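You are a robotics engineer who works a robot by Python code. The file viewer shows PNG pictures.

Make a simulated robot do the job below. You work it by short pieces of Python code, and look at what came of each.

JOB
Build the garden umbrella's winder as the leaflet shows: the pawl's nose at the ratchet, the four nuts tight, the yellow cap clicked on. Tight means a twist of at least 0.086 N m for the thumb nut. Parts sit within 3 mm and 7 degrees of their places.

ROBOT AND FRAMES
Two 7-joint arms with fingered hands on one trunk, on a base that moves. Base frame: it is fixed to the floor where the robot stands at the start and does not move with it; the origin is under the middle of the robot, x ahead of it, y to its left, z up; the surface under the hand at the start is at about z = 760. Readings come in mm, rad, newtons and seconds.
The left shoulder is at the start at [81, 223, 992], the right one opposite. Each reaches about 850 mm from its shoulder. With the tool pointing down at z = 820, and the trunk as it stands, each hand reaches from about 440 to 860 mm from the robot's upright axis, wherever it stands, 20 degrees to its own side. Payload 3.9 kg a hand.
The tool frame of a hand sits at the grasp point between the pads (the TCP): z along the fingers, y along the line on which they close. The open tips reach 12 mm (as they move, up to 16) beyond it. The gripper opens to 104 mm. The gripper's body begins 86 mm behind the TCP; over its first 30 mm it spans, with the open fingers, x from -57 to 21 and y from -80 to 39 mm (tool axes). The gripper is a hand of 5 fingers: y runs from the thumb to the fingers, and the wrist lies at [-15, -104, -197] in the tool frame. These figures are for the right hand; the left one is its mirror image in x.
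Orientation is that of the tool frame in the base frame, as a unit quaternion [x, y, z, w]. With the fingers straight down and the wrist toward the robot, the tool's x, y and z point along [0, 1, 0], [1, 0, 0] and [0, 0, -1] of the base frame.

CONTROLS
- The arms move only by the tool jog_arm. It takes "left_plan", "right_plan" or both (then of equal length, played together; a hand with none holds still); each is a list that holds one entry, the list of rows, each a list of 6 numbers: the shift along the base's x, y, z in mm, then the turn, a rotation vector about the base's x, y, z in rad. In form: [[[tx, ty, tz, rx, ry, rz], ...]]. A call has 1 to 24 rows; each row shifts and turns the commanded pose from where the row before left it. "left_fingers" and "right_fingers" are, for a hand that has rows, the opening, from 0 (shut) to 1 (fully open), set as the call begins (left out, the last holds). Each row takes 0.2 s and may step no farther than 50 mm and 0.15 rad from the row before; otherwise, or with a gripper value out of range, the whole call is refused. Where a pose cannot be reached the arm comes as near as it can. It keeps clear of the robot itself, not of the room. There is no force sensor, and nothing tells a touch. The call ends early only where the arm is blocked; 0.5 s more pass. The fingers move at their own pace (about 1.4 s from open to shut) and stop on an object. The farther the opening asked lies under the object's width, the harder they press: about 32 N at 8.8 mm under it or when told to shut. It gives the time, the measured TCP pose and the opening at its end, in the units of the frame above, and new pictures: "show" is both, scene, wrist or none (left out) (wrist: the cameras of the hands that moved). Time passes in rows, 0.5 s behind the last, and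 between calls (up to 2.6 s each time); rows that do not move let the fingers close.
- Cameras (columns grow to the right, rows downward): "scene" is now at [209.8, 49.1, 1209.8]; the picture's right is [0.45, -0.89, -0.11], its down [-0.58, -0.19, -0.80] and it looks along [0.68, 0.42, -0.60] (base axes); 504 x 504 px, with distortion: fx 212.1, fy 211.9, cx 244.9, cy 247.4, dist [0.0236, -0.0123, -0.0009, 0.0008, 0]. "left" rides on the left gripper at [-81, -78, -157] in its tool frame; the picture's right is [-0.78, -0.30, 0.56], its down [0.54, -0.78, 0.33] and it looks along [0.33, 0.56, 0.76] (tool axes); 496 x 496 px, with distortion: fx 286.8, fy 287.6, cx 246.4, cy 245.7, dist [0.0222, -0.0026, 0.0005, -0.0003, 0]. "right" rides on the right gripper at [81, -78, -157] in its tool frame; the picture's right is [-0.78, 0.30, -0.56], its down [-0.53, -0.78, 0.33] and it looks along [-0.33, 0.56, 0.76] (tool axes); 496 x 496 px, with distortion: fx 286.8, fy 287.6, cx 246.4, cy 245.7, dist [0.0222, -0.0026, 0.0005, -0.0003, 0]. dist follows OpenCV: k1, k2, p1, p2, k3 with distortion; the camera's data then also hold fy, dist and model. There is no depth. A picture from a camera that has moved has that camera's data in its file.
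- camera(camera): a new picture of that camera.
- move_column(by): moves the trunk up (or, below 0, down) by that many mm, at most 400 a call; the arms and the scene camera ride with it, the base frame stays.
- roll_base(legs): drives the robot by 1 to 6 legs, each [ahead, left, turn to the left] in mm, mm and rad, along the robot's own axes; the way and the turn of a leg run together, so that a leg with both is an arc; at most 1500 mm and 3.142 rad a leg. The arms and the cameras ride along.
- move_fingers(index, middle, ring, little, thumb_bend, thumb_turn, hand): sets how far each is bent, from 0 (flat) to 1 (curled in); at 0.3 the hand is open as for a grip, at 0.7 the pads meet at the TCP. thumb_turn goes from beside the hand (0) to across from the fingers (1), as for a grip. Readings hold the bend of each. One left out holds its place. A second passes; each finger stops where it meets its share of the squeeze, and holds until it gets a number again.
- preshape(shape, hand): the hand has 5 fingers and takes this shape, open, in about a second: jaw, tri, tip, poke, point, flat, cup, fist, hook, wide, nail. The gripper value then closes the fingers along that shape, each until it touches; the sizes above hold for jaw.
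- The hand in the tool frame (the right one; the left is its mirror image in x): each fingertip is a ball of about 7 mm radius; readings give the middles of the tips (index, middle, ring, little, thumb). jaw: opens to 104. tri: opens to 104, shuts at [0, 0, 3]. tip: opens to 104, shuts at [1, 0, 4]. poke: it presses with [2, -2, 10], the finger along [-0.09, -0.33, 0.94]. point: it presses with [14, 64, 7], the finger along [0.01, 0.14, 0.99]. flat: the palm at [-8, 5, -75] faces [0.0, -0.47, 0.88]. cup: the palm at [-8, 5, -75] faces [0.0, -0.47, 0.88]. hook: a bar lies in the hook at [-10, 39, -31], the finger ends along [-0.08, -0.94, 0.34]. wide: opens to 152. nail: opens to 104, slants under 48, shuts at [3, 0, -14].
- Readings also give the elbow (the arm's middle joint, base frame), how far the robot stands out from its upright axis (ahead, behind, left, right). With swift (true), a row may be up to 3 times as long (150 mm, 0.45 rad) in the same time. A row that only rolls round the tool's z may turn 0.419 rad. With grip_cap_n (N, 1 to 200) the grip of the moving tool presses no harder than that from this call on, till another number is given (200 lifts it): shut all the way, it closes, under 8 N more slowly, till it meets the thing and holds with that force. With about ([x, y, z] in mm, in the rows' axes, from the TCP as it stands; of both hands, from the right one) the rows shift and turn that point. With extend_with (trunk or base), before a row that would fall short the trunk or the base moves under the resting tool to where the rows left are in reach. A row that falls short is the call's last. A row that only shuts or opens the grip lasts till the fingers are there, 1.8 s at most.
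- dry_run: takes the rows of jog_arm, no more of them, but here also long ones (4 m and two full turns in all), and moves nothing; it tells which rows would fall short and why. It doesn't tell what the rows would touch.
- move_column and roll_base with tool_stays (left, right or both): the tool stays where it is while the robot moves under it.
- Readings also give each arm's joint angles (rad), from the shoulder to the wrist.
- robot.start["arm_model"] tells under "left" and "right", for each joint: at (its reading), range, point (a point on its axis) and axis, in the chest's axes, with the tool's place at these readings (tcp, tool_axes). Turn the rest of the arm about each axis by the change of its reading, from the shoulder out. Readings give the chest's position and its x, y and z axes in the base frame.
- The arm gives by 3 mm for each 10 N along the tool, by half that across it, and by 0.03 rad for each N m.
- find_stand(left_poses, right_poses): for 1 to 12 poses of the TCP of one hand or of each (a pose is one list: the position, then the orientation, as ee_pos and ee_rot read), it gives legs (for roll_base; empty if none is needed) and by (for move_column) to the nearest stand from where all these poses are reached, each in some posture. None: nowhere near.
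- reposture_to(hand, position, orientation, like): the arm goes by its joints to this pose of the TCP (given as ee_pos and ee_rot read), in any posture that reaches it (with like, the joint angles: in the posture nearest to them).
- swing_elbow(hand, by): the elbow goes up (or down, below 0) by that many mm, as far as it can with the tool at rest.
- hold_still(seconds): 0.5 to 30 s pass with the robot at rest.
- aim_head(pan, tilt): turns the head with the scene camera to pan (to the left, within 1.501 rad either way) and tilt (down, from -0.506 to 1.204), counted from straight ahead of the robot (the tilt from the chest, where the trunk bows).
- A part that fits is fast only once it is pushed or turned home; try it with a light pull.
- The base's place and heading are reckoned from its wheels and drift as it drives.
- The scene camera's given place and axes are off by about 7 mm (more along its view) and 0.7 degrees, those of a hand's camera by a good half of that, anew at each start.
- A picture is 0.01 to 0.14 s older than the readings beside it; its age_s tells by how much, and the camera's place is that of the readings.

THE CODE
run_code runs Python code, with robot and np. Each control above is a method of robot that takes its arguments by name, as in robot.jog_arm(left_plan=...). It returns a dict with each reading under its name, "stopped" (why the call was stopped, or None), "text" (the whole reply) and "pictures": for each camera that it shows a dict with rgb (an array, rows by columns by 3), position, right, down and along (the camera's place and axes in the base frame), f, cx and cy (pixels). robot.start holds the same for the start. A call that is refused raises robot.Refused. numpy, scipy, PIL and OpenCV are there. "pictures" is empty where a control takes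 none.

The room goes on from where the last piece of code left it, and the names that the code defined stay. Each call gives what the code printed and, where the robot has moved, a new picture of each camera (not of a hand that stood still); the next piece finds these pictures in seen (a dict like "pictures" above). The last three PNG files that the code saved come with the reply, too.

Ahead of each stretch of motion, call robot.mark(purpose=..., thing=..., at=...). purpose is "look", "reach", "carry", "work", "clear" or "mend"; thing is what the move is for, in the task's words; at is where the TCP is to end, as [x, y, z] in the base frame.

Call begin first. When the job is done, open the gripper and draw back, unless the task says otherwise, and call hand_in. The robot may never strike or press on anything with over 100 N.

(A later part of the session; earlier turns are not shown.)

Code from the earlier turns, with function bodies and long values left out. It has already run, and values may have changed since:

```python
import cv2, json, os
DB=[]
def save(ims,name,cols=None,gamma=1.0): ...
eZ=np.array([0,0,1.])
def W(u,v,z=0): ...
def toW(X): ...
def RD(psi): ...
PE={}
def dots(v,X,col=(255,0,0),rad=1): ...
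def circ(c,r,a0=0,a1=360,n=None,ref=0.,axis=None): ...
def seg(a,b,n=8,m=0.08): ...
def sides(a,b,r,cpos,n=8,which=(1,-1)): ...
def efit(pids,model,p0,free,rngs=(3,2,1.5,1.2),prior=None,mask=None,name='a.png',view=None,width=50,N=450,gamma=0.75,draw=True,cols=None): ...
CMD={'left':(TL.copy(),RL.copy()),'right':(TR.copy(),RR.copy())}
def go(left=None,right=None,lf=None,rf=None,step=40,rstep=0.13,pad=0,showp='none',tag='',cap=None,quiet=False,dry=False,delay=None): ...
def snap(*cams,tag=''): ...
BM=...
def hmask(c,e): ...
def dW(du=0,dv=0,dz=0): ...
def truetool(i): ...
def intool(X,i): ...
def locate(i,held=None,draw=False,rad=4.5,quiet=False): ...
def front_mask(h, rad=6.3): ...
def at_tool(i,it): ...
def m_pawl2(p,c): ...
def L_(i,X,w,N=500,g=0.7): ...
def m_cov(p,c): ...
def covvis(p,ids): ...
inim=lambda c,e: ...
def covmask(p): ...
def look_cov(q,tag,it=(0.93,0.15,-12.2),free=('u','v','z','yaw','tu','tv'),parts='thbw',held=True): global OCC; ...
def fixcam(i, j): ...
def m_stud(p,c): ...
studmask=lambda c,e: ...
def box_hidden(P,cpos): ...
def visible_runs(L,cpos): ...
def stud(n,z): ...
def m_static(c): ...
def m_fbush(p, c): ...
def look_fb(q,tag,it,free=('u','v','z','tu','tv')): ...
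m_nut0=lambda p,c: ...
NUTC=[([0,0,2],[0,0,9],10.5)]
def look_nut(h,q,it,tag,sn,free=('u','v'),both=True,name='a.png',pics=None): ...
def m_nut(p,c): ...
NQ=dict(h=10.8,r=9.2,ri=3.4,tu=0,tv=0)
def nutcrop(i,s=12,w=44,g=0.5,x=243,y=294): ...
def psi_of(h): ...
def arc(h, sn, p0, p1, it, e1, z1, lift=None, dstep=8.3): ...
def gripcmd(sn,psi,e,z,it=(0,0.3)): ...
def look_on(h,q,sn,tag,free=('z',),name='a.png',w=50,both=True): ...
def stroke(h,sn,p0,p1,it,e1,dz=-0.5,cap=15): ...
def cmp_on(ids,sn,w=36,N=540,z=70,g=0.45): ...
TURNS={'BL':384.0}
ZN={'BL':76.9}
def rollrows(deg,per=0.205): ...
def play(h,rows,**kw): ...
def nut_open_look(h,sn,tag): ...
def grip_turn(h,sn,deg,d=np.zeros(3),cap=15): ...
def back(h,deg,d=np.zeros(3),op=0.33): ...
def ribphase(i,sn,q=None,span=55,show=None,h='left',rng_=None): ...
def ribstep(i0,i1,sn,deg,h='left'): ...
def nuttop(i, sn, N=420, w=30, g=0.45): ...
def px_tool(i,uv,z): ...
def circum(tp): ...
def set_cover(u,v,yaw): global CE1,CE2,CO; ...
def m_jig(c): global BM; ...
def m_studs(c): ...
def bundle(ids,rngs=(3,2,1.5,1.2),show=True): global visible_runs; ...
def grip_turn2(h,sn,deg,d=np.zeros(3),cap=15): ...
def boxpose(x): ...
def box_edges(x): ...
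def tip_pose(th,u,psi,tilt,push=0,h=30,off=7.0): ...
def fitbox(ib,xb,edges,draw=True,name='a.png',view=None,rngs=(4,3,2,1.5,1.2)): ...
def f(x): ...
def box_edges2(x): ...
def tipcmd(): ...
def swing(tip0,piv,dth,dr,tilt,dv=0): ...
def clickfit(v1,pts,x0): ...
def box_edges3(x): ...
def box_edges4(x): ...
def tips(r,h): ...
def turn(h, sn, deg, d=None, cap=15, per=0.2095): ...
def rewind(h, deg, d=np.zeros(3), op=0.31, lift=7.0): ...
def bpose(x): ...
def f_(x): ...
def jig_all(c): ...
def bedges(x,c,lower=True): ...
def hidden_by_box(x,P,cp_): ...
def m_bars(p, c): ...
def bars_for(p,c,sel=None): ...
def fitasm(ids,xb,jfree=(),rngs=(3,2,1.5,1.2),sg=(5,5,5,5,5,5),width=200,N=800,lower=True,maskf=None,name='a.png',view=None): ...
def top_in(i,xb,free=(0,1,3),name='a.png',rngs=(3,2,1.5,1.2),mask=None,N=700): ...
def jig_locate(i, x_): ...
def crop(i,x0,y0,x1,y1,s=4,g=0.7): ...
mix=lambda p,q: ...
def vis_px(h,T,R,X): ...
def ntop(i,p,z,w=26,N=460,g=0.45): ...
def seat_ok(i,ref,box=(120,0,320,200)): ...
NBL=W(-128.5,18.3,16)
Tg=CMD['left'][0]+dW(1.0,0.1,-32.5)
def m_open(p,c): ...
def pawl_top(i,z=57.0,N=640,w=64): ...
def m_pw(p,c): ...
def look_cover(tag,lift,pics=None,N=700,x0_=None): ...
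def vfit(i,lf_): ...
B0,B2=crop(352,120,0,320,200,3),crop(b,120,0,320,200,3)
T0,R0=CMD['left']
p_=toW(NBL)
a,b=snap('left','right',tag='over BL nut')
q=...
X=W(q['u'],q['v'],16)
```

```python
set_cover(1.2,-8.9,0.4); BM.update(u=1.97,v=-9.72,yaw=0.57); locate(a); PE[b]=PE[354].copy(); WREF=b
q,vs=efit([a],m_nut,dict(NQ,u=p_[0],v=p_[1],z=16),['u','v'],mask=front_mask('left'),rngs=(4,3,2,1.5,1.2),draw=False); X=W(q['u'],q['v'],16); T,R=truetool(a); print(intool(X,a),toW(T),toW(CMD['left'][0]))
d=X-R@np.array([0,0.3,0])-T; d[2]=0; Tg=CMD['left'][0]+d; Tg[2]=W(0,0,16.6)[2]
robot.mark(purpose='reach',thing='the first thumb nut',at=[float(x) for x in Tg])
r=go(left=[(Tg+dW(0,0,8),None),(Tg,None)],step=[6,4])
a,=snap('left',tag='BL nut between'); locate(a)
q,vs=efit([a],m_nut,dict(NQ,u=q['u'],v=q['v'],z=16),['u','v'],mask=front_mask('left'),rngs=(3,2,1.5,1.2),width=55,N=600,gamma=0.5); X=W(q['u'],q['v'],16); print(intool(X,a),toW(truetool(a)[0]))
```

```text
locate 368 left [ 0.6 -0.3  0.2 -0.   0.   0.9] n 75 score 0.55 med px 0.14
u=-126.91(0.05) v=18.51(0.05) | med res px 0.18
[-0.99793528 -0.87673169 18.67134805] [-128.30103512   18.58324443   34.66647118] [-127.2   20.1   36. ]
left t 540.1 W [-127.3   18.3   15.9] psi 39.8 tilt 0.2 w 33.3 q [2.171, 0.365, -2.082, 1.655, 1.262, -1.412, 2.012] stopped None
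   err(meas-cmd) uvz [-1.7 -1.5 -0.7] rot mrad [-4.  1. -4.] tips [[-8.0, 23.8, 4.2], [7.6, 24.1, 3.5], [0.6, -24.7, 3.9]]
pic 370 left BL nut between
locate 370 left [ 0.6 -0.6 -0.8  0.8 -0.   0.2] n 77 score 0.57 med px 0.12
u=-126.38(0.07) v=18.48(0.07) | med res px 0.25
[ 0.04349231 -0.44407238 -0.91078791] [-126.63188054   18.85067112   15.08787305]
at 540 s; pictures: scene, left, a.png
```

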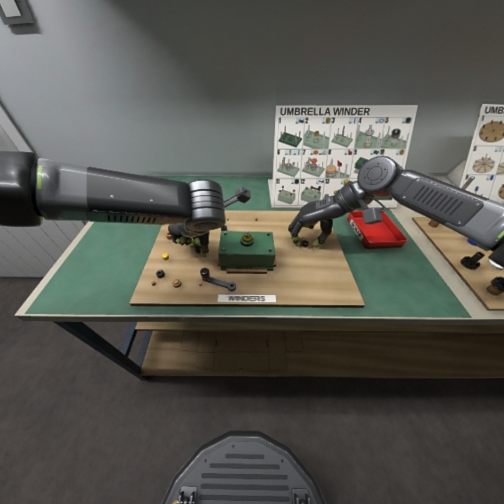

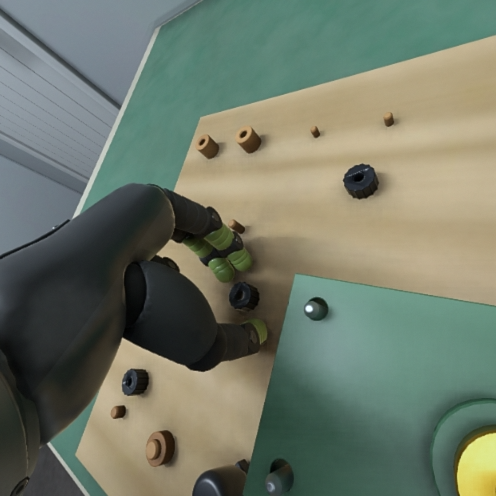

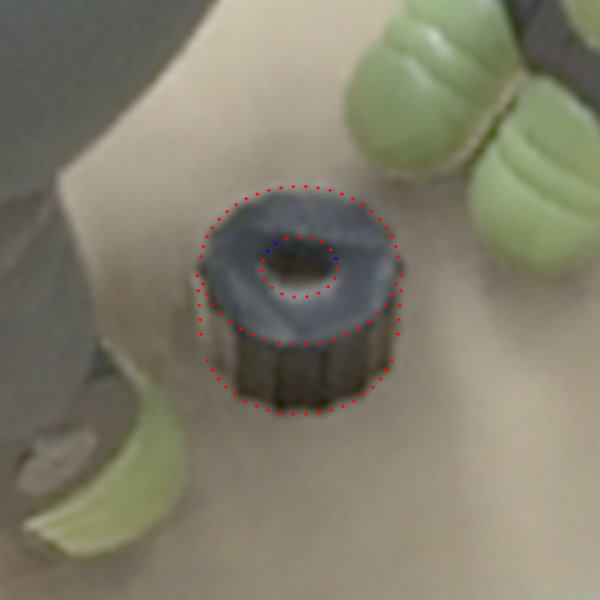

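```python
r=go(left=[],lf=0.0,cap=10,pad=2); T0=CMD['left'][0]; S=toW(stud('BL',0))
PL=[(T0+dW(0,0,10),None),(T0+dW(0,0,66),RD(52)),(W(-85,18,100),RD(82)),(W(S[0]-3,S[1]+1.3,97),RD(103)),(W(S[0]+1.3,S[1]+1.5,90),RD(105))]
robot.mark(purpose='carry',thing='the first thumb nut',at=[float(x) for x in PL[-1][0]])
r=go(left=PL,step=[5,19,16,14,4],rstep=0.149)
def nut_over(h,sn,tag,it0=(0,0.3,-0.3)):
    i,=snap(h,tag=tag); locate(i,(h,NUTC)); T,R=truetool(i); X=T+R@np.array(it0); p_=toW(X)
    q,vs=efit([i],m_nut,dict(NQ,u=p_[0],v=p_[1],z=p_[2]),['u','v'],mask=front_mask(h),rngs=(3,2,1.5,1.2),width=45,N=600,name=None,gamma=0.5,view=X-8*eZ)
    dots(vs[0],np.vstack([circ(stud(sn,75),2.7)]+sides(stud(sn,64),stud(sn,74),2.8,vs[0]['position'],8)),(0,255,255))
    Xn=W(q['u'],q['v'],q['z']); print('nut in tool',intool(Xn,i).round(1),'circum',circum(DB[i]['read'][h+'_fingertips']),'stud in tool',intool(stud(sn,75.4),i).round(1),'true',toW(T).round(1),'true-cmd',(toW(T)-toW(CMD[h][0])).round(1))
    save([vs[0]['rgb'],cv2.resize(nutcrop(i,x=243 if h=='left' else 240,y=297),(600,600))],'a.png'); return i,Xn
i0,Xn=nut_over('left','BL','nut over BL again')
```

```text
left t 541.1 W [-126.8   18.1   16.8] psi 39.8 tilt 0.3 w 9.4 q [2.171, 0.367, -2.08, 1.655, 1.264, -1.412, 2.011] stopped None
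   err(meas-cmd) uvz [-1.2 -1.7  0.2] rot mrad [-6.  2. -4.] tips [[-8.4, 12.3, 4.1], [7.6, 13.4, 3.8], [-0.1, -17.2, 3.9]]
left t 545.1 W [-51.1  16.7  88.8] psi 105.0 tilt 0.2 w 9.5 q [2.131, -0.143, -2.03, 0.771, 1.82, -2.021, 2.587] stopped None
   err(meas-cmd) uvz [-0.1 -1.6 -1.2] rot mrad [-2.  2.  1.] tips [[-9.4, 9.7, 3.8], [7.6, 12.9, 4.2], [0.8, -13.2, 2.7]]
pic 371 left nut over BL again
locate 371 left [-0.1  1.7 -1.  -0.5  2.1 -1.3] n 107 score 0.41 med px 0.26
u=-51.74(0.11) v=16.99(0.07) | med res px 0.25
nut in tool [ 0.1 -1.  -0.3] circum [ 1.   1.1 13.5] stud in tool [ 0.1 -0.4 12.4] true [-52.7  16.8  87.8] true-cmd [-1.7 -1.4 -2.2]
at 545 s; pictures: scene, left, a.png
```

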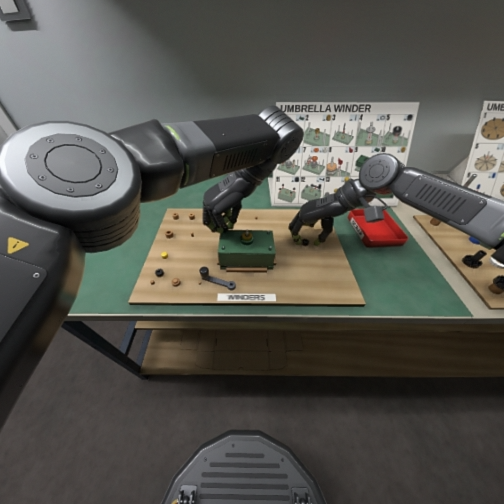

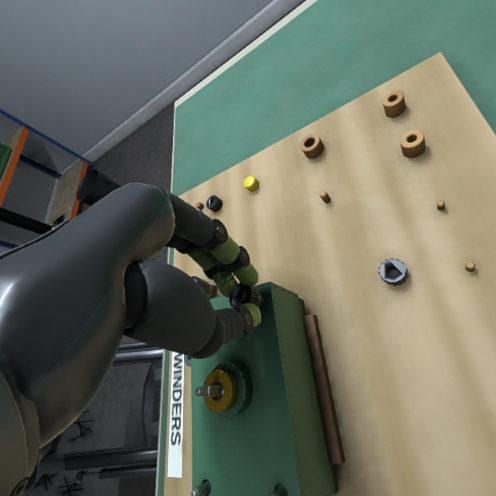

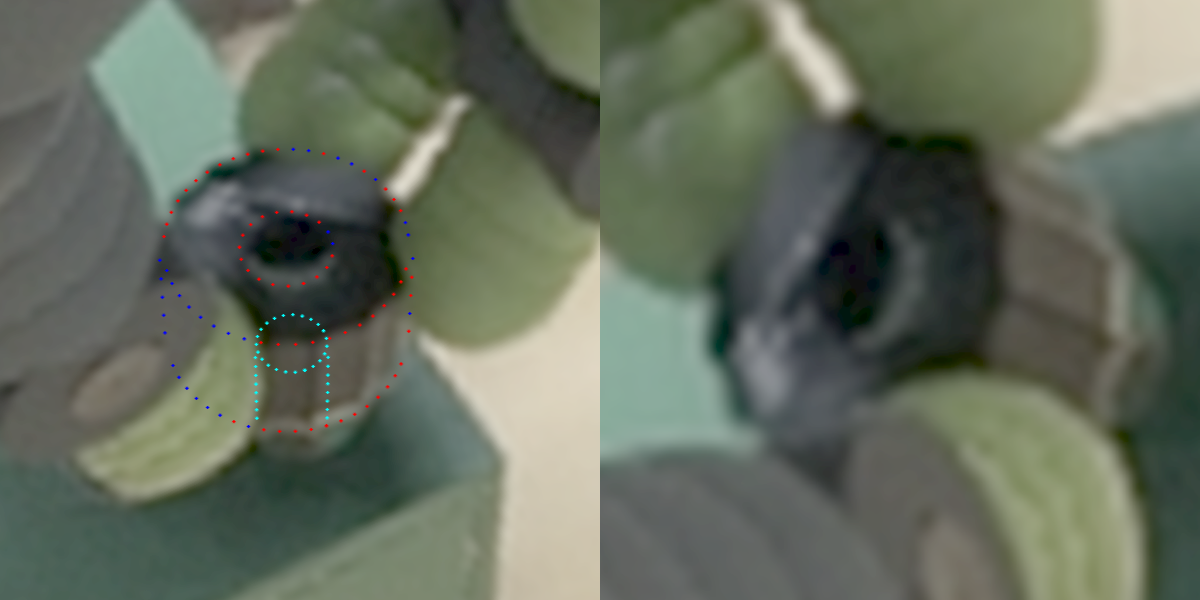

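```python
r=go(left=[(CMD['left'][0]+dW(0.2,-0.2,-11.5),None)],step=2.3)
i1,Xn=nut_over('left','BL','nut on BL again'); b,=snap('right',tag='watch'); seat_ok(b,WREF)
```

```text
left t 546.8 W [-51.2  16.2  79.8] psi 105.0 tilt 0.3 w 8.5 q [2.114, -0.14, -2.03, 0.784, 1.812, -2.007, 2.602] stopped None
   err(meas-cmd) uvz [-0.4 -1.8  1.3] rot mrad [-4. -3.  1.] tips [[-8.3, 8.5, 3.4], [9.5, 10.8, 3.9], [0.0, -12.2, 3.4]]
pic 372 left nut on BL again
locate 372 left [ 1.5  1.5 -1.3 -2.6  0.9 -4.2] n 99 score 0.49 med px 0.12
u=-52.44(0.14) v=18.03(0.08) | med res px 0.14
nut in tool [-0.1 -0.1 -0.3] circum [ 1.7  1.  12.5] stud in tool [1.2 0.1 3.1] true [-52.5  17.9  78.5] true-cmd [-1.7 -0.1  0. ]
pic 373 right watch
  winder shift px 0.28 -0.13
at 547 s; pictures: scene, left, a.png
```

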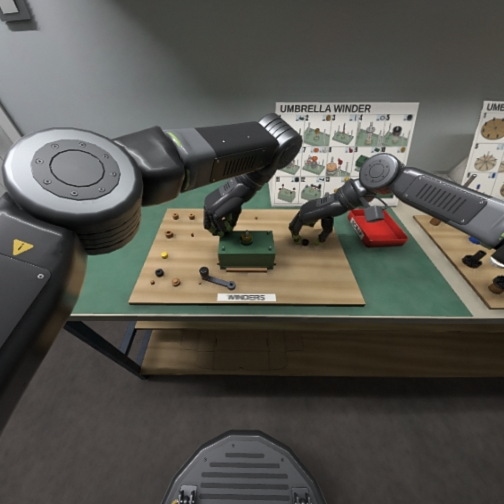

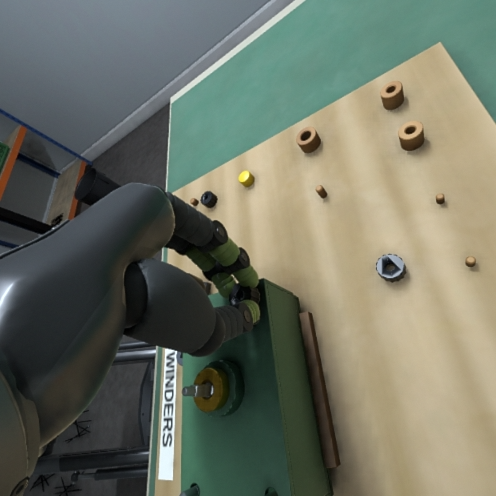

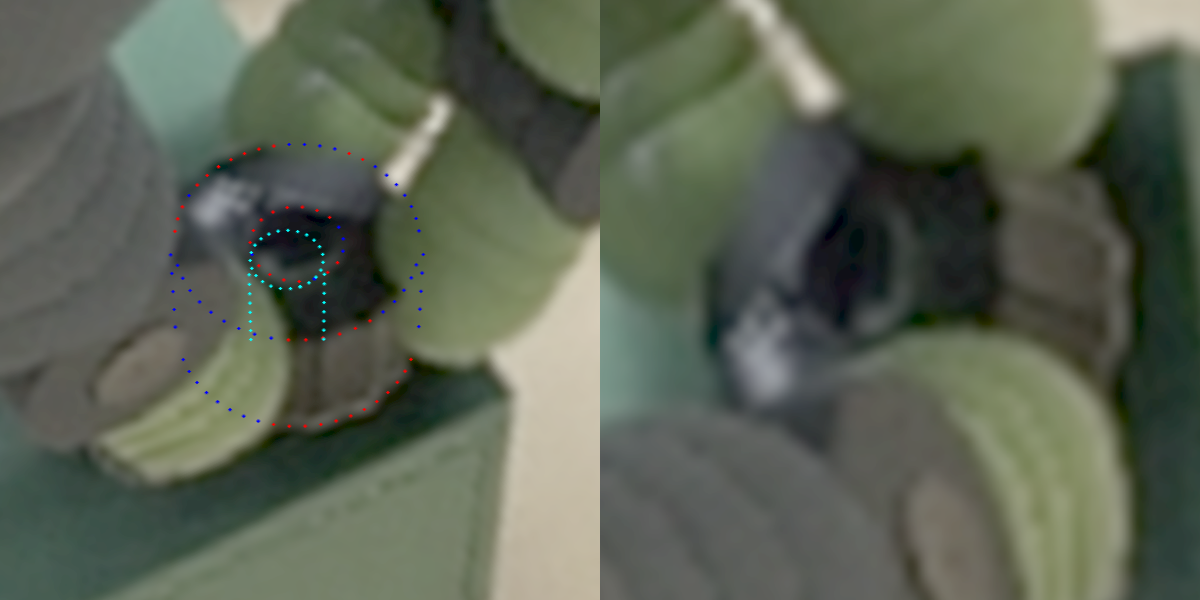

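```python
TURNS['BL']=0; ZN['BL']=78.0
robot.mark(purpose='work',thing='the first thumb nut',at=[float(x) for x in CMD['left'][0]])
r=play('left',rollrows(-243,0.2)); TURNS['BL']=243; ZN['BL']-=243/360; print(circum(r['left_fingertips']))
a,b=snap('left','right',tag='BL on 1'); assert seat_ok(b,WREF); locate(a,('left',NUTC)); print(toW(truetool(a)[0]),toW(CMD['left'][0]))
save([nutcrop(a)]+cmp_on([a],'BL',N=528),'b.png')
```

```text
left t 551.8 psi -138.0 err [-2.4 -0.5  0.2] rot [-6.  0. -3.] tips [[-8.3, 8.5, 3.4], [10.0, 10.8, 4.1], [0.0, -11.2, 2.5]] None
[ 1.9  1.7 12.2]
pic 374 left BL on 1
pic 375 right BL on 1
  winder shift px 1.10 -0.33
locate 374 left [-0.3  0.  -1.1 -0.1 -0.1  0.9] n 98 score 0.63 med px 0.17
[-53.24135285  17.17085858  77.6295244 ] [-50.79592957  18.04146043  78.5       ]
at 552 s; pictures: scene, left, b.png
```

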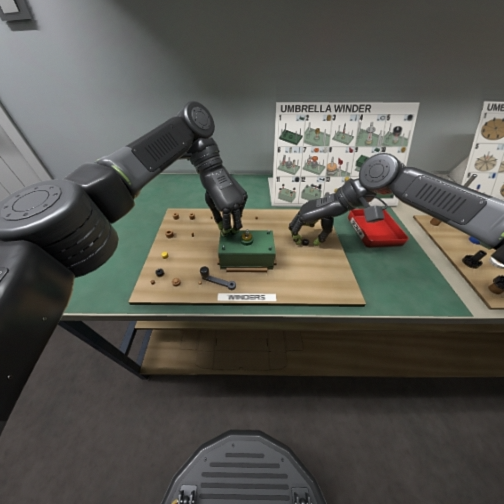

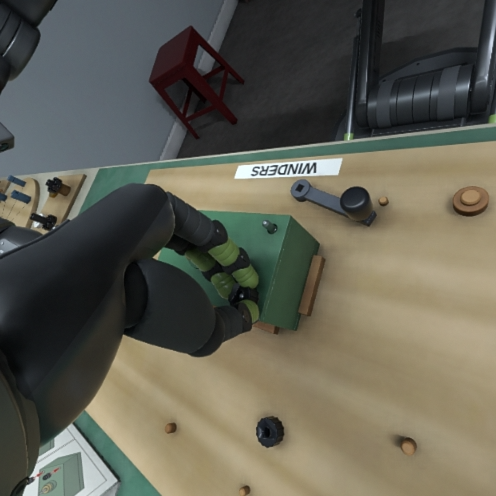

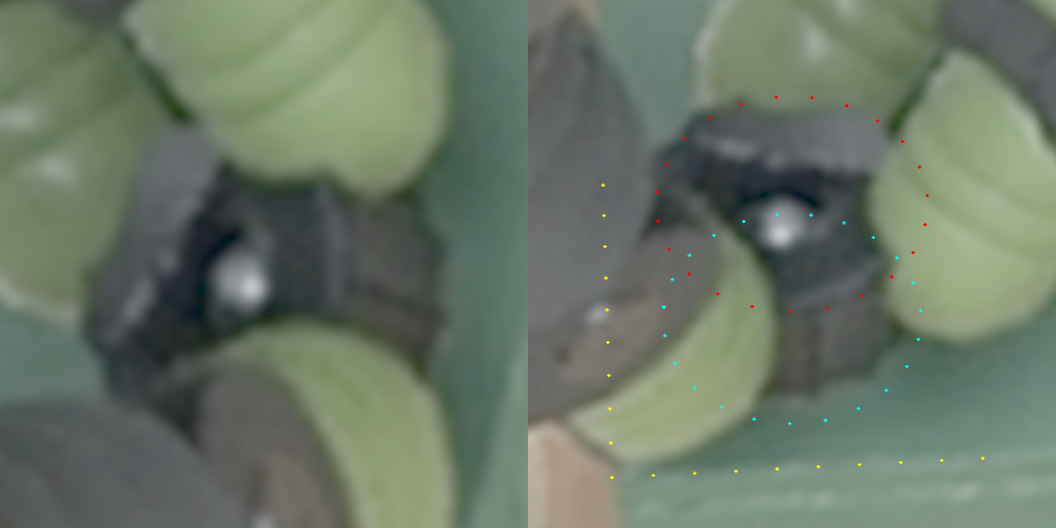

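```python
def rewind(h,deg,d=np.zeros(3),op=0.31,lift=7.0):
    rows=[[0.]*6,[0,0,2.5,0,0,0],[0,0,lift-2.5,0,0,0]]+rollrows(deg,0.3)+[list(np.asarray(d)+[0,0,-lift*0.6])+[0,0,0],[0,0,-lift*0.4,0,0,0]]
    return play(h,rows,**{h+'_fingers':op})
def watch(cam_,ref,lim=2.0,box=None):
    b,=snap(cam_,tag='watch'); y0,y1,x0,x1=box or (100,195,125,260); g=lambda j: np.float32(cv2.GaussianBlur(np.log(DB[j]['rgb'][y0:y1,x0:x1].astype(np.float32)+8)@np.float32([1,-1,0]),(0,0),0.8))
    (dx,dy),_=cv2.phaseCorrelate(g(ref),g(b)); print('  winder shift px %.2f %.2f'%(dx,dy)); assert np.hypot(dx,dy)<lim; return b
vs=[]; opens=[]
r=rewind('left',243,dW(0,0,0.0))
for k in range(3):
    i3,d,v=nut_open_look('left','BL','BL on open'); vs.append(v); opens.append(i3); save(vs,'a.png'); print(toW(truetool(i3)[0]).round(1),ZN['BL']); watch('right',WREF); assert np.linalg.norm(d)<3.5
    r=turn('left','BL',243,d*0.4,cap=10); watch('right',WREF); assert np.hypot(*circum(r['left_fingertips'])[:2])<3.5
    r=rewind('left',243,dW(0,0,-0.65))
i3,d,v=nut_open_look('left','BL','BL on open'); vs.append(v); opens.append(i3); save([v_['rgb'][20:480,20:480] for v_ in vs],'a.png'); print(toW(truetool(i3)[0]).round(1),ZN['BL']); watch('right',WREF)
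```

```text
left t 557.2 psi 105.0 err [-1.9 -2.3  0.4] rot [-4. -1. -1.] tips [[-9.0, 24.4, 5.0], [9.0, 23.3, 3.5], [0.2, -23.7, 2.6]] None
pic 376 left BL on open
u=-52.23(0.08) v=17.79(0.08) | med res px 0.14
nut in tool [-0.8 -0.7 -0.4] correction [0.7 1.1 1.3]
[-52.7  16.8  76.9] 77.325
pic 377 right watch
  winder shift px 0.72 -0.24
left t 563.2 psi -138.0 err [-1.7 -1.4 -1.2] rot [-2.  5. -3.] tips [[-7.8, 11.9, 3.9], [7.7, 11.6, 4.4], [-0.1, -14.3, 3.9]] None
  circum [-0.3  0.3 13.8] turns 484
pic 378 right watch
  winder shift px 0.68 -0.58
left t 568.8 psi 105.0 err [-1.  -1.7 -0.3] rot [-4. -3. -3.] tips [[-9.3, 23.7, 4.2], [7.8, 22.8, 4.7], [0.0, -23.9, 2.6]] None
pic 379 left BL on open
u=-52.39(0.08) v=17.69(0.09) | med res px 0.15
nut in tool [-0.6  0.8  0.4] correction [-0.7  0.5  0.5]
[-51.5  17.3  77. ] 76.65
pic 380 right watch
  winder shift px 0.67 -0.62
left t 575.1 psi -138.0 err [-2.2 -2.6 -1.1] rot [ 0.  0. -6.] tips [[-9.2, 11.4, 3.5], [8.9, 11.9, 4.3], [0.3, -14.9, 2.7]] None
  circum [ 0.2  0.4 14.5] turns 725
pic 381 right watch
  winder shift px 0.45 -0.79
left t 580.5 psi 105.0 err [-0.8 -2.6 -1.9] rot [ 0. -2. -1.] tips [[-8.5, 23.0, 3.3], [7.9, 22.9, 3.7], [0.4, -23.9, 3.5]] None
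pic 382 left BL on open
u=-52.41(0.08) v=17.66(0.08) | med res px 0.14
nut in tool [0.  0.4 0.1] correction [-0.2 -0.1  0.8]
[-52.1  17.8  76.1] 75.97500000000001
pic 383 right watch
  winder shift px 0.46 -0.68
left t 586.3 psi -138.0 err [-1.1 -2.4 -1.8] rot [-9. -1. -3.] tips [[-9.0, 11.1, 4.3], [9.0, 10.9, 4.6], [0.1, -14.1, 2.3]] None
  circum [-0.1  0.5 13.8] turns 966
pic 384 right watch
  winder shift px 0.77 -0.38
left t 591.9 psi 105.0 err [-1.  -2.  -1.6] rot [-0.  2. -1.] tips [[-8.7, 22.6, 3.6], [8.9, 23.0, 4.0], [0.1, -24.1, 3.5]] None
pic 385 left BL on open
u=-52.32(0.08) v=17.69(0.09) | med res px 0.17
nut in tool [ 0.4 -0.2  0.7] correction [ 0.5 -0.2  0.2]
[-52.6  18.   76. ] 75.30000000000001
pic 386 right watch
  winder shift px 0.90 -0.64
at 592 s; pictures: scene, left, a.png
```

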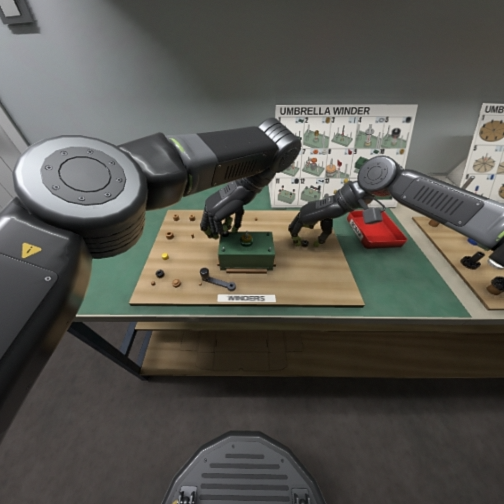

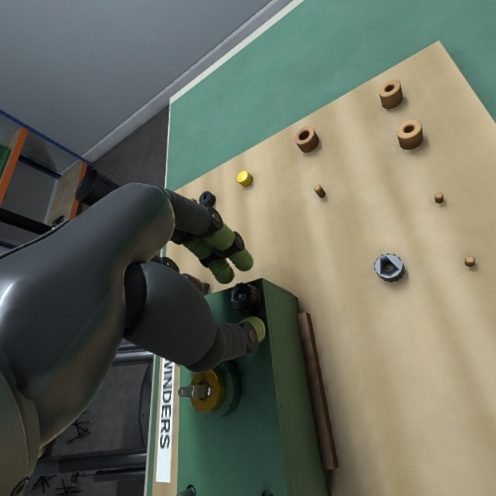

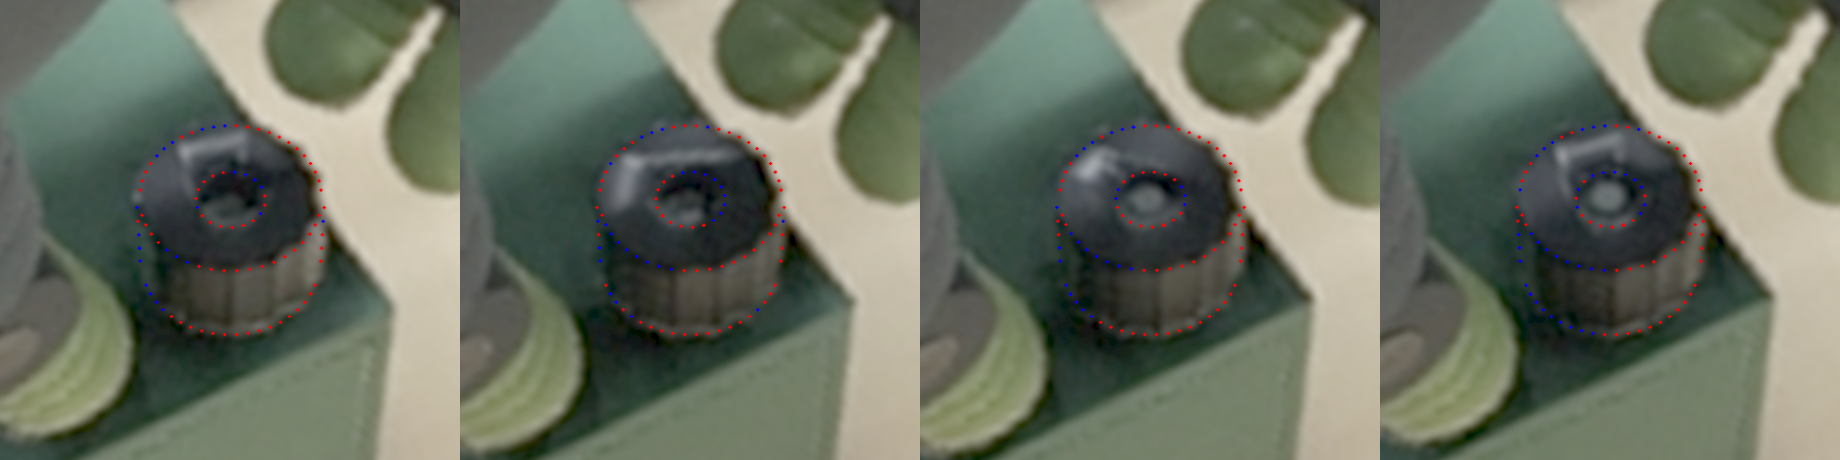

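```python
iB=i3; r=play('left',[list(d*0.6)+[0,0,0]]+rollrows(-5,0.03)+rollrows(-150,0.19)+rollrows(-25,0.11),left_fingers=0.0,grip_cap_n=18); print(circum(r['left_fingertips']))
a1,=snap('left',tag='BL home 180'); 
r=play('left',rollrows(-55,0.12)); print(circum(r['left_fingertips']))
a2,=snap('left',tag='BL home 235'); b=watch('right',WREF,3)
save([nutcrop(a1),nutcrop(a2),cv2.resize(mix(crop(WREF,120,0,320,200,3),crop(b,120,0,320,200,3)),(528,528))],'a.png')
```

```text
left t 597.4 psi -75.0 err [-2.7 -2.   0.7] rot [-4. -3.  1.] tips [[-9.6, 10.3, 5.0], [7.9, 8.8, 3.7], [-3.0, -13.1, 2.8]] None
[-1.6  0.4 12.7]
pic 387 left BL home 180
left t 599.6 psi -130.0 err [ 2.2 -3.4  1.2] rot [-12.   3. -11.] tips [[-6.9, 2.6, 3.0], [9.6, 9.8, 3.8], [3.6, 5.7, -3.9]] None
[ 23413.8 -56158.3  60848.2]
pic 388 left BL home 235
pic 389 right watch
  winder shift px 1.30 -0.45
at 600 s; pictures: scene, left, a.png
```

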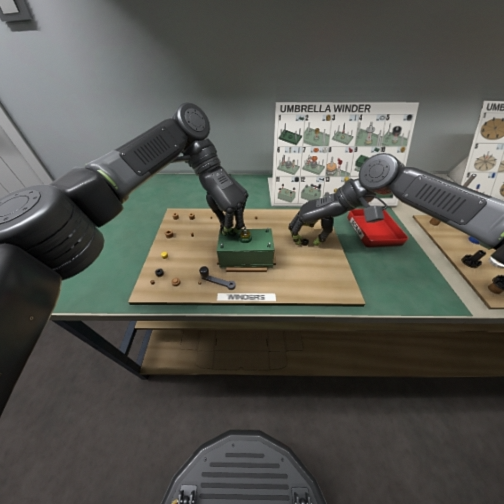

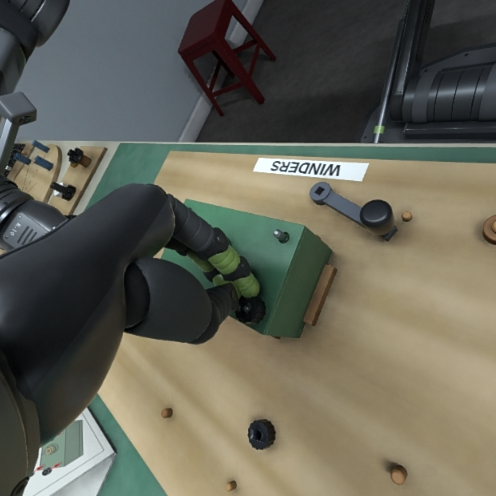

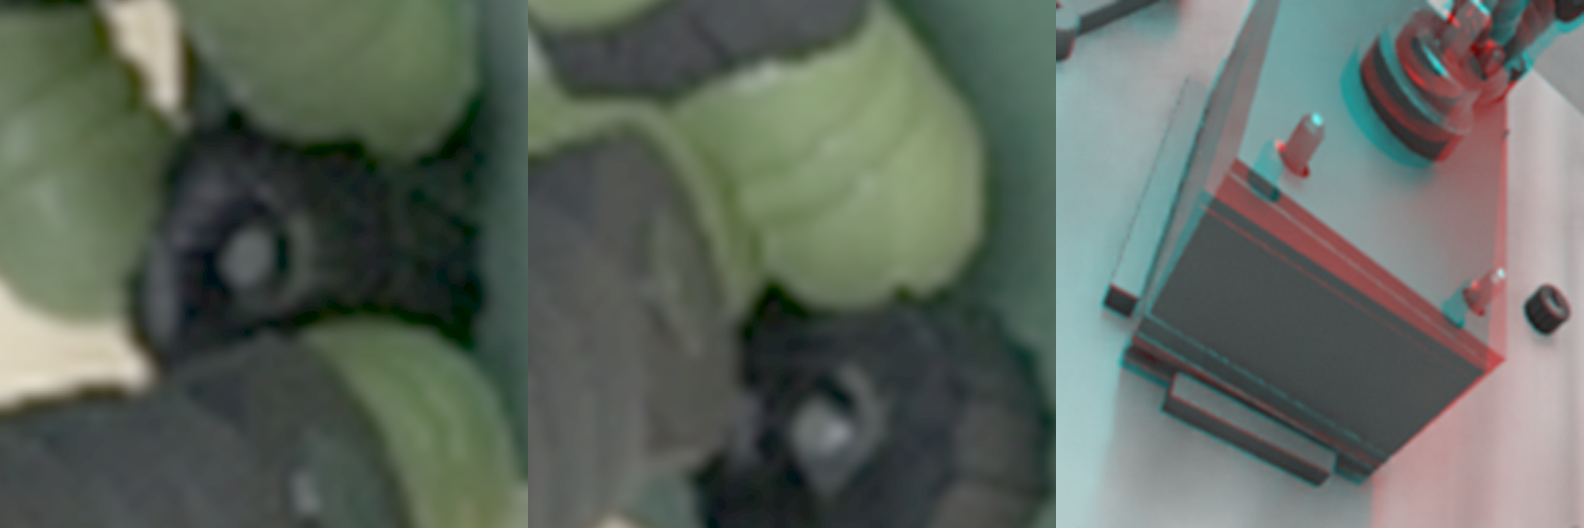

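```python
PE[b]=PE[354].copy(); PE[a2]=np.array([-0.3,0,-1.1,0,0,0])
best=None
for ta,tb in ((-5,0),(-7,-2),(-4,-3)):
    x0_=np.array([1,-10,5+38.8*np.sin(np.radians(-ta))+65*np.sin(np.radians(-tb)),0,ta,tb]); print(top_in([a2,b],x0_,free=(0,1,2,3,4,5),rngs=(6,4,3,2,1.5,1.2),mask=lambda c,e: inim(c,e)*(hmask(c,e) if c['cam']=='left' else 1),name='a.png' if ta==-5 else None).round(1))
print(toW(truetool(a2)[0]), DB[a2]['read']['left_fingertips'])
save([L_(a2,W(-48,15,74),70,800,0.55),L_(b,W(-30,5,78),80,800,0.55)],'b.png')
```

```text
u=0.62(0.14) v=-9.16(0.06) z=7.69(0.05) yaw=0.61(0.05) ta=-2.99(0.07) tb=-1.55(0.07) | med res px 0.10
[ 0.6 -9.2  7.7  0.6 -3.  -1.6]
u=0.63(0.12) v=-9.16(0.06) z=7.68(0.05) yaw=0.61(0.05) ta=-2.98(0.07) tb=-1.56(0.06) | med res px 0.10
[ 0.6 -9.2  7.7  0.6 -3.  -1.6]
u=0.61(0.14) v=-9.15(0.06) z=7.69(0.05) yaw=0.61(0.05) ta=-2.97(0.07) tb=-1.55(0.07) | med res px 0.10
[ 0.6 -9.1  7.7  0.6 -3.  -1.5]
[-48.4084092  14.7998621  77.8      ] [[-6.9, 2.6, 3.0], [9.6, 9.8, 3.8], [26.2, -4.4, -64.4], [36.6, -6.2, -69.3], [3.6, 5.7, -3.9]]
at 600 s; pictures: a.png, b.png
```

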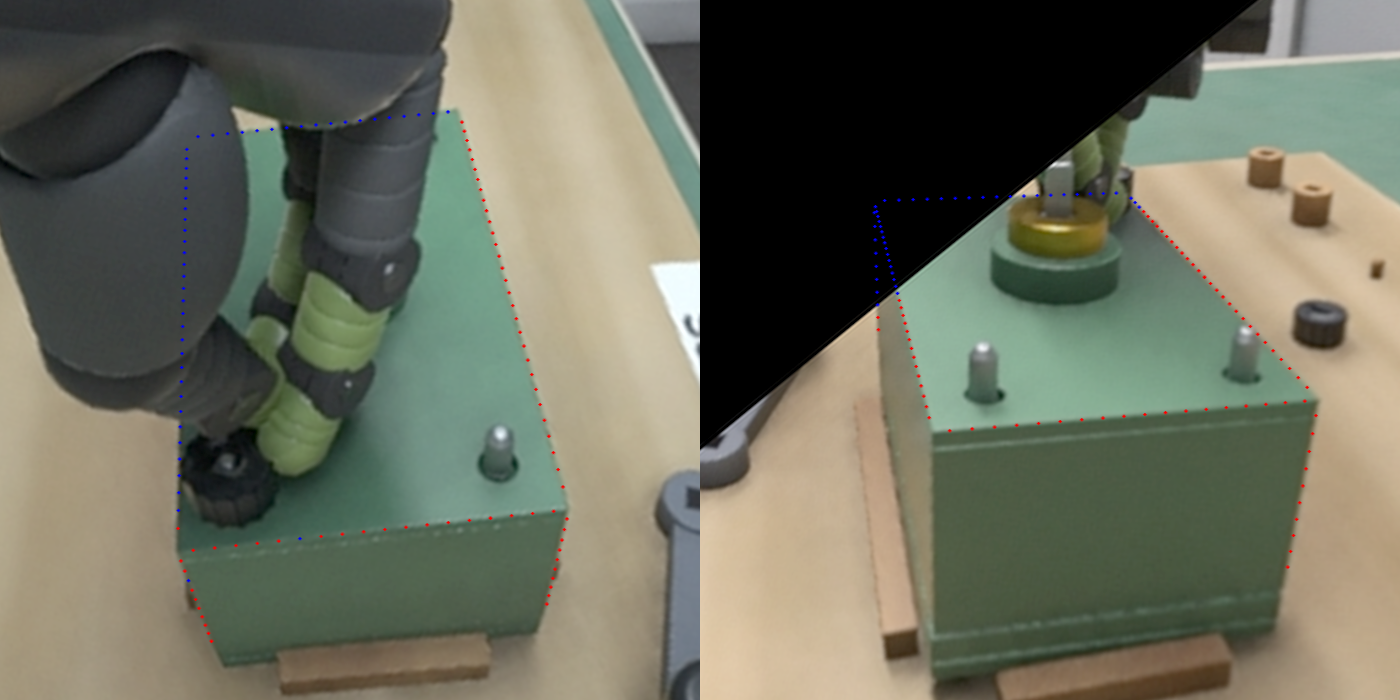

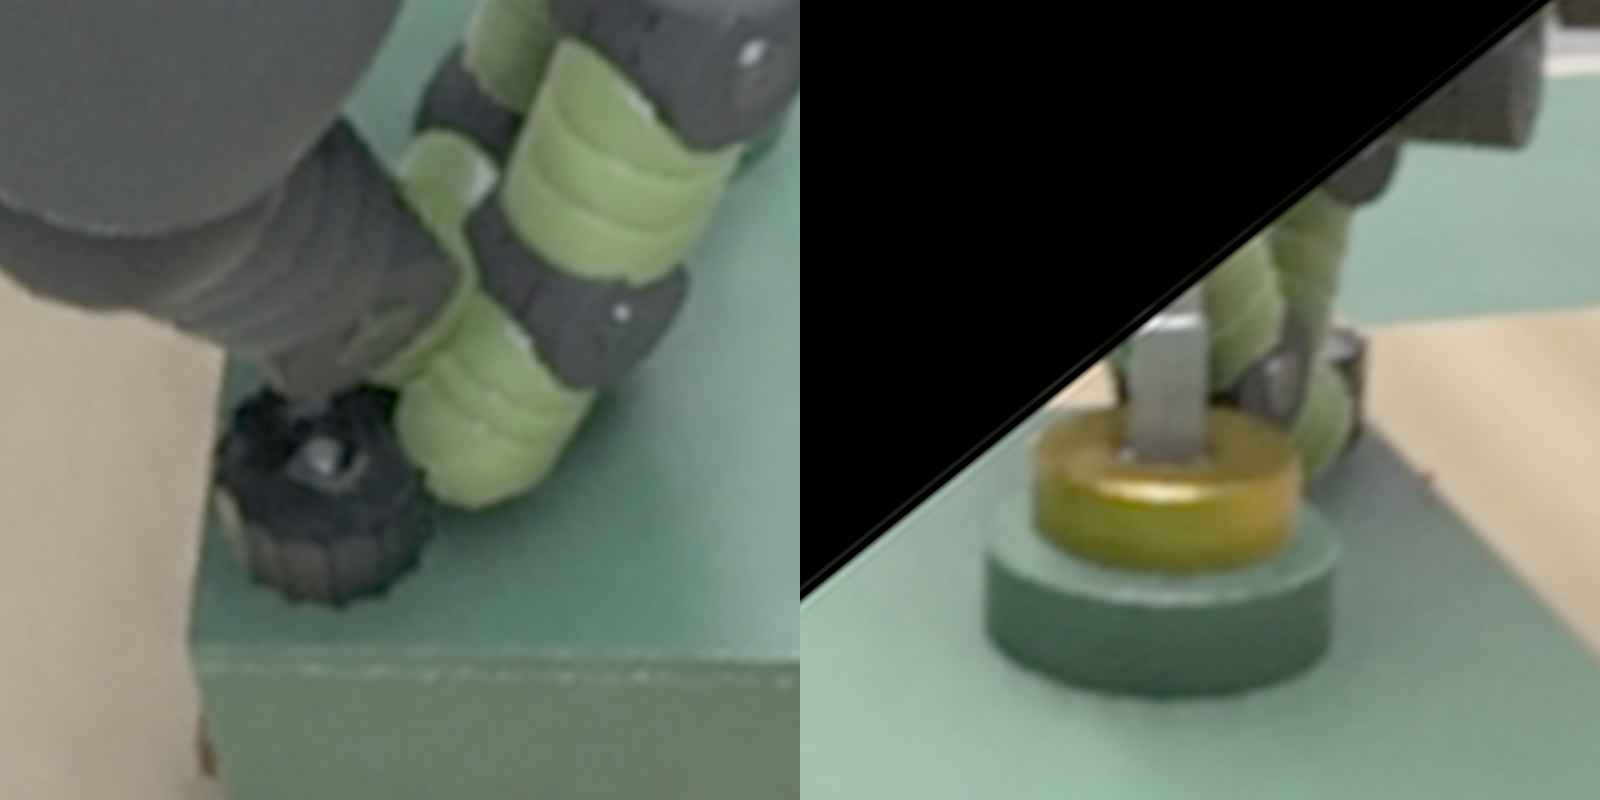

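```python
T0=CMD['left'][0]; robot.mark(purpose='mend',thing='the winder',at=[float(x) for x in T0+dW(5.5,-6,0)])
r=go(left=[(T0+dW(5.5,-6.0,0),None)],step=1.0)
b=watch('right',WREF,5); a,=snap('left',tag='eased'); locate(a); print(toW(truetool(a)[0]))
save([cv2.resize(L_(a,W(-48,15,74),70,800,0.55)['rgb'],(600,600)),mix(crop(WREF,120,0,320,200,3),crop(b,120,0,320,200,3))],'a.png')
```

```text
left t 602.1 W [-44.6   9.1  77.4] psi -130.5 tilt 0.3 w 0.0 q [1.868, 0.176, -1.435, 0.744, 2.149, -1.759, -1.609] stopped None
   err(meas-cmd) uvz [ 0.5 -3.4 -0.3] rot mrad [-3.  3. -9.] tips [[-6.4, 0.2, 2.6], [7.8, 7.9, 3.3], [1.7, 5.2, -2.2]]
pic 390 right watch
  winder shift px 0.72 -0.60
pic 391 left eased
locate 391 left [ 0.3 -1.1 -1.4 -3.6 -1.1 -4.2] n 111 score 0.59 med px 0.20
[-43.45861058   9.29059132  75.9906335 ]
at 602 s; pictures: scene, left, a.png
```

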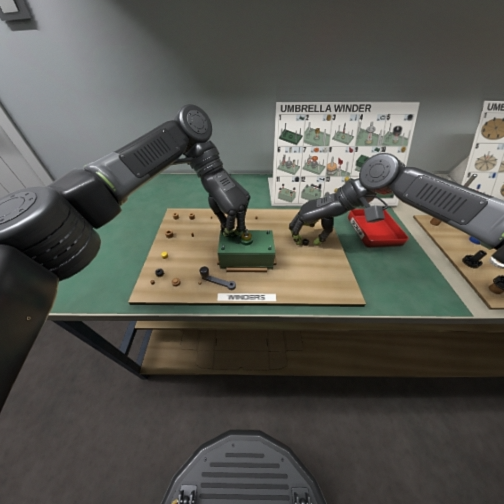

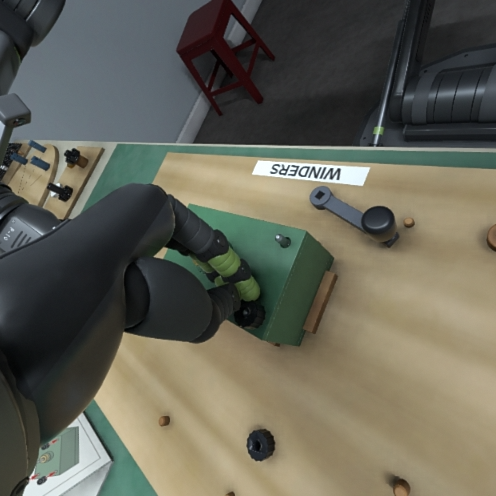

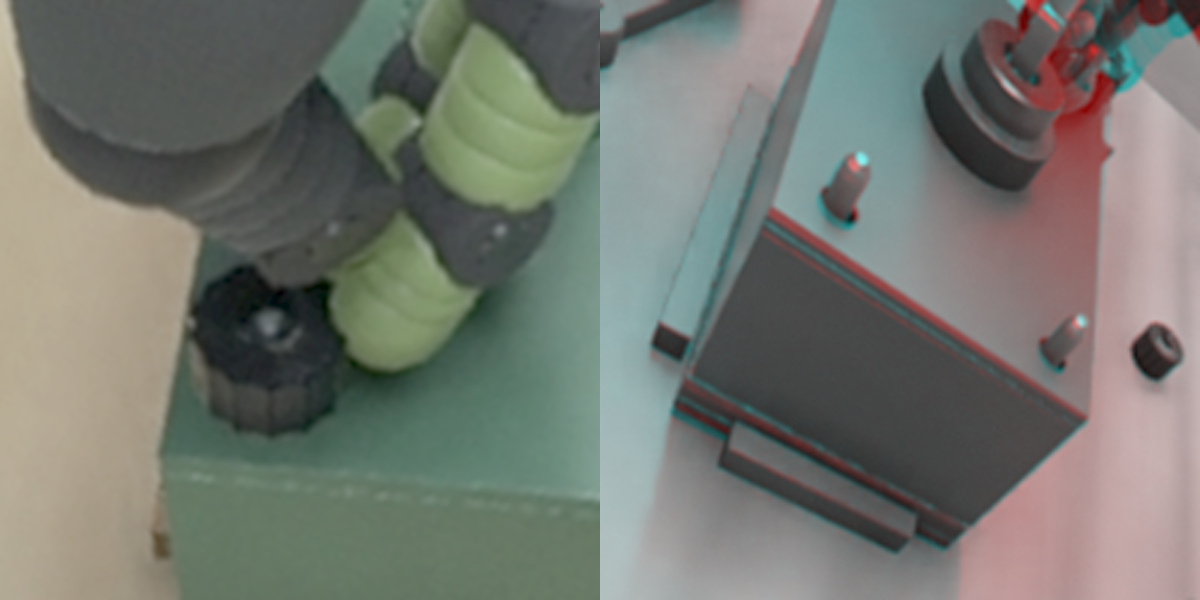

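```python
T0=CMD['left'][0]; S=toW(stud('BL',0))
robot.mark(purpose='mend',thing='the first thumb nut',at=[float(x) for x in W(S[0]+1,S[1]+1.6,77.5)])
r=go(left=[(T0+dW(1.5,-1.2,2),None),(T0+dW(1.5,-1.2,15),None)],step=[1.5,4.5],quiet=True)
r=play('left',[list(W(S[0]+1,S[1]+1.6,91)-CMD['left'][0])+[0,0,0],[0]*6]+rollrows(160,0.3)+[[0,0,-5,0,0,0],[0,0,-5,0,0,0],[0,0,-3.5,0,0,0]],left_fingers=0.31)
ZN['BL']=74.8; i4,d,v=nut_open_look('left','BL','BL before last twist'); print(toW(truetool(i4)[0]).round(1),toW(CMD['left'][0]).round(1)); b=watch('right',WREF,3)
print(ribphase(iB,'BL'),ribphase(i4,'BL'))
save([v['rgb'][20:480,20:480],ntop(iB,(-52.3,17.7),75.3),ntop(391,(-52.6,17.6),74.8),ntop(i4,(-52.5,17.6),74.8)],'a.png'); save([mix(crop(WREF,120,0,320,200,3),crop(b,120,0,320,200,3))],'b.png')
```

```text
left t 607.0 psi 30.0 err [-1.2 -2.7  0.1] rot [-3.  8. -1.] tips [[-9.0, 22.6, 3.6], [8.3, 23.2, 3.8], [0.5, -23.0, 1.8]] None
pic 392 left BL before last twist
u=-51.73(0.05) v=17.92(0.08) | med res px 0.20
nut in tool [-1.  -0.   0.4] correction [0.9 0.3 0.5]
[-52.6  17.5  75.2] [-51.3  18.3  77.5]
pic 393 right watch
  winder shift px 0.90 -0.67
u=-52.52(0.08) v=17.39(0.09) | med res px 0.18
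u=-51.73(0.05) v=17.92(0.08) | med res px 0.20
(np.float64(7.942039771091357), np.float64(0.0475036028861486)) (np.float64(6.194181632270259), np.float64(0.03687248969425062))
at 607 s; pictures: scene, left, a.png, b.png
```

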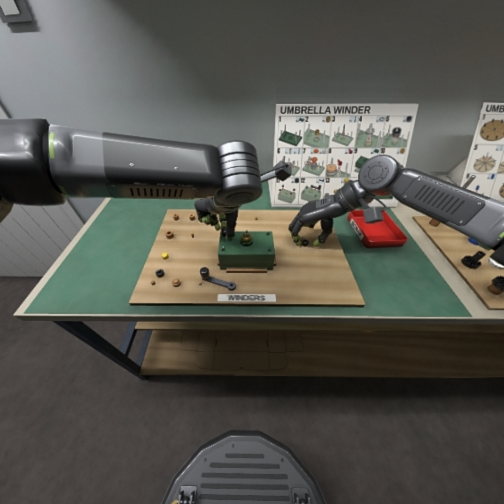

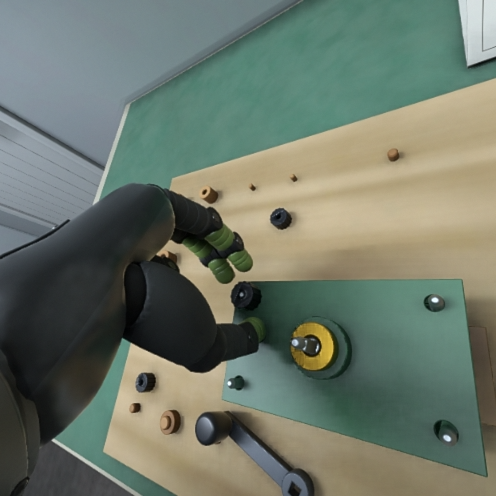

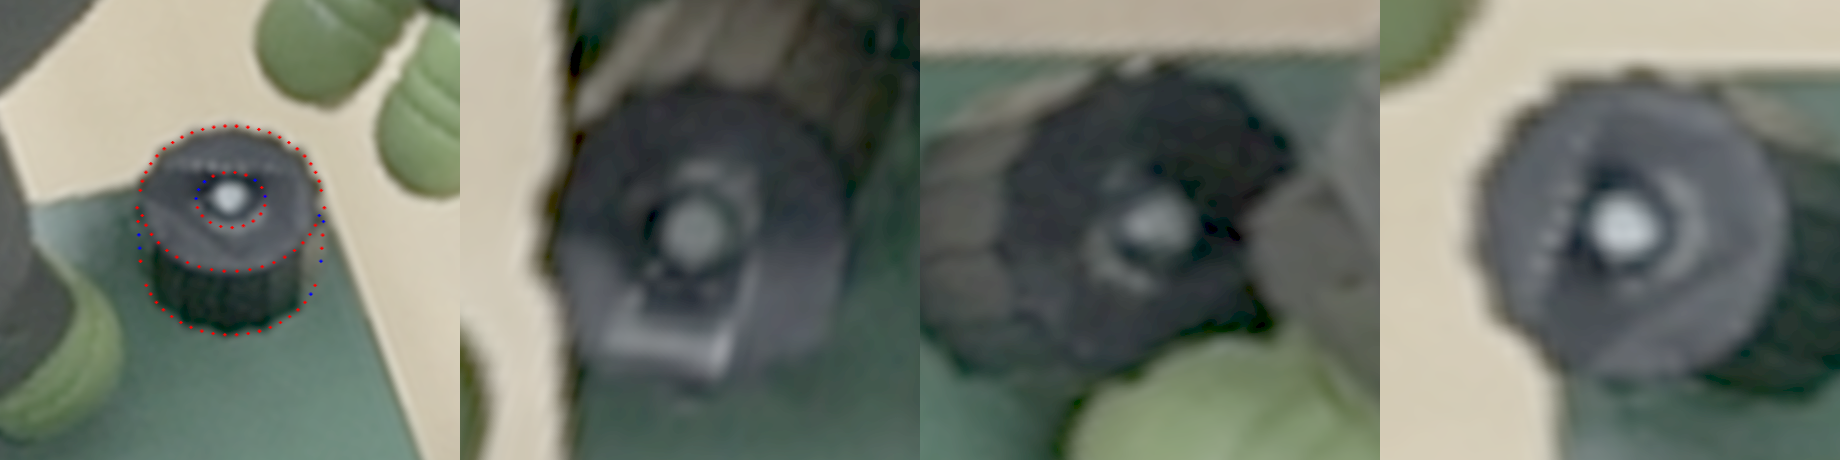

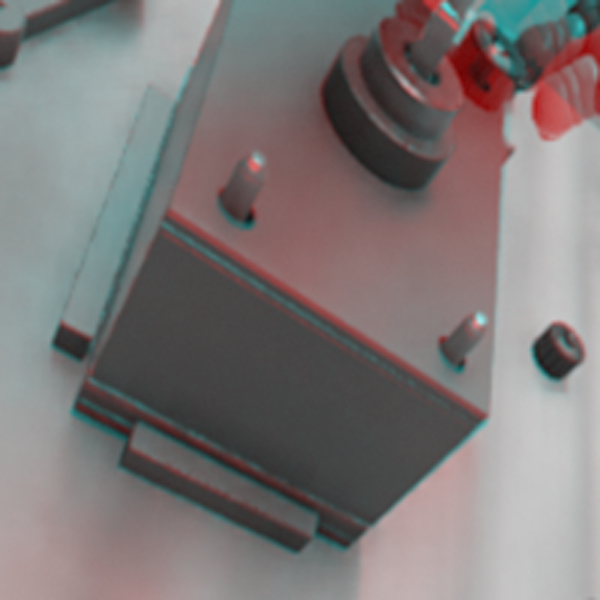

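```python
robot.mark(purpose='work',thing='the first thumb nut',at=[float(x) for x in CMD['left'][0]+dW(0.9,0.3,-2.5)])
def last_twist(h,d,deg=42,cap=20,press=2.5):
    r=play(h,[list(d)+[0,0,0],[0]*6,[0,0,-press/2,0,0,0],[0,0,-press/2,0,0,0],[0]*6]+rollrows(-deg,0.11),**{h+'_fingers':0.0},grip_cap_n=cap); print('  circum',circum(r[h+'_fingertips'])); return r
r=last_twist('left',dW(0.9,0.3,0))
a,=snap('left',tag='BL twisted'); b=watch('right',WREF,3); save([nutcrop(a),cv2.resize(mix(crop(393,120,0,320,200,3),crop(b,120,0,320,200,3)),(528,528))],'a.png')
```

```text
left t 610.6 psi -12.0 err [-3.6 -0.8  2.1] rot [ 4. -2. 16.] tips [[-8.6, 13.3, 4.1], [9.4, 7.1, 3.1], [-8.0, -12.3, 2.1]] None
  circum [-2.7  1.1 13.6]
pic 394 left BL twisted
pic 395 right watch
  winder shift px 0.27 -0.22
at 611 s; pictures: scene, left, a.png
```

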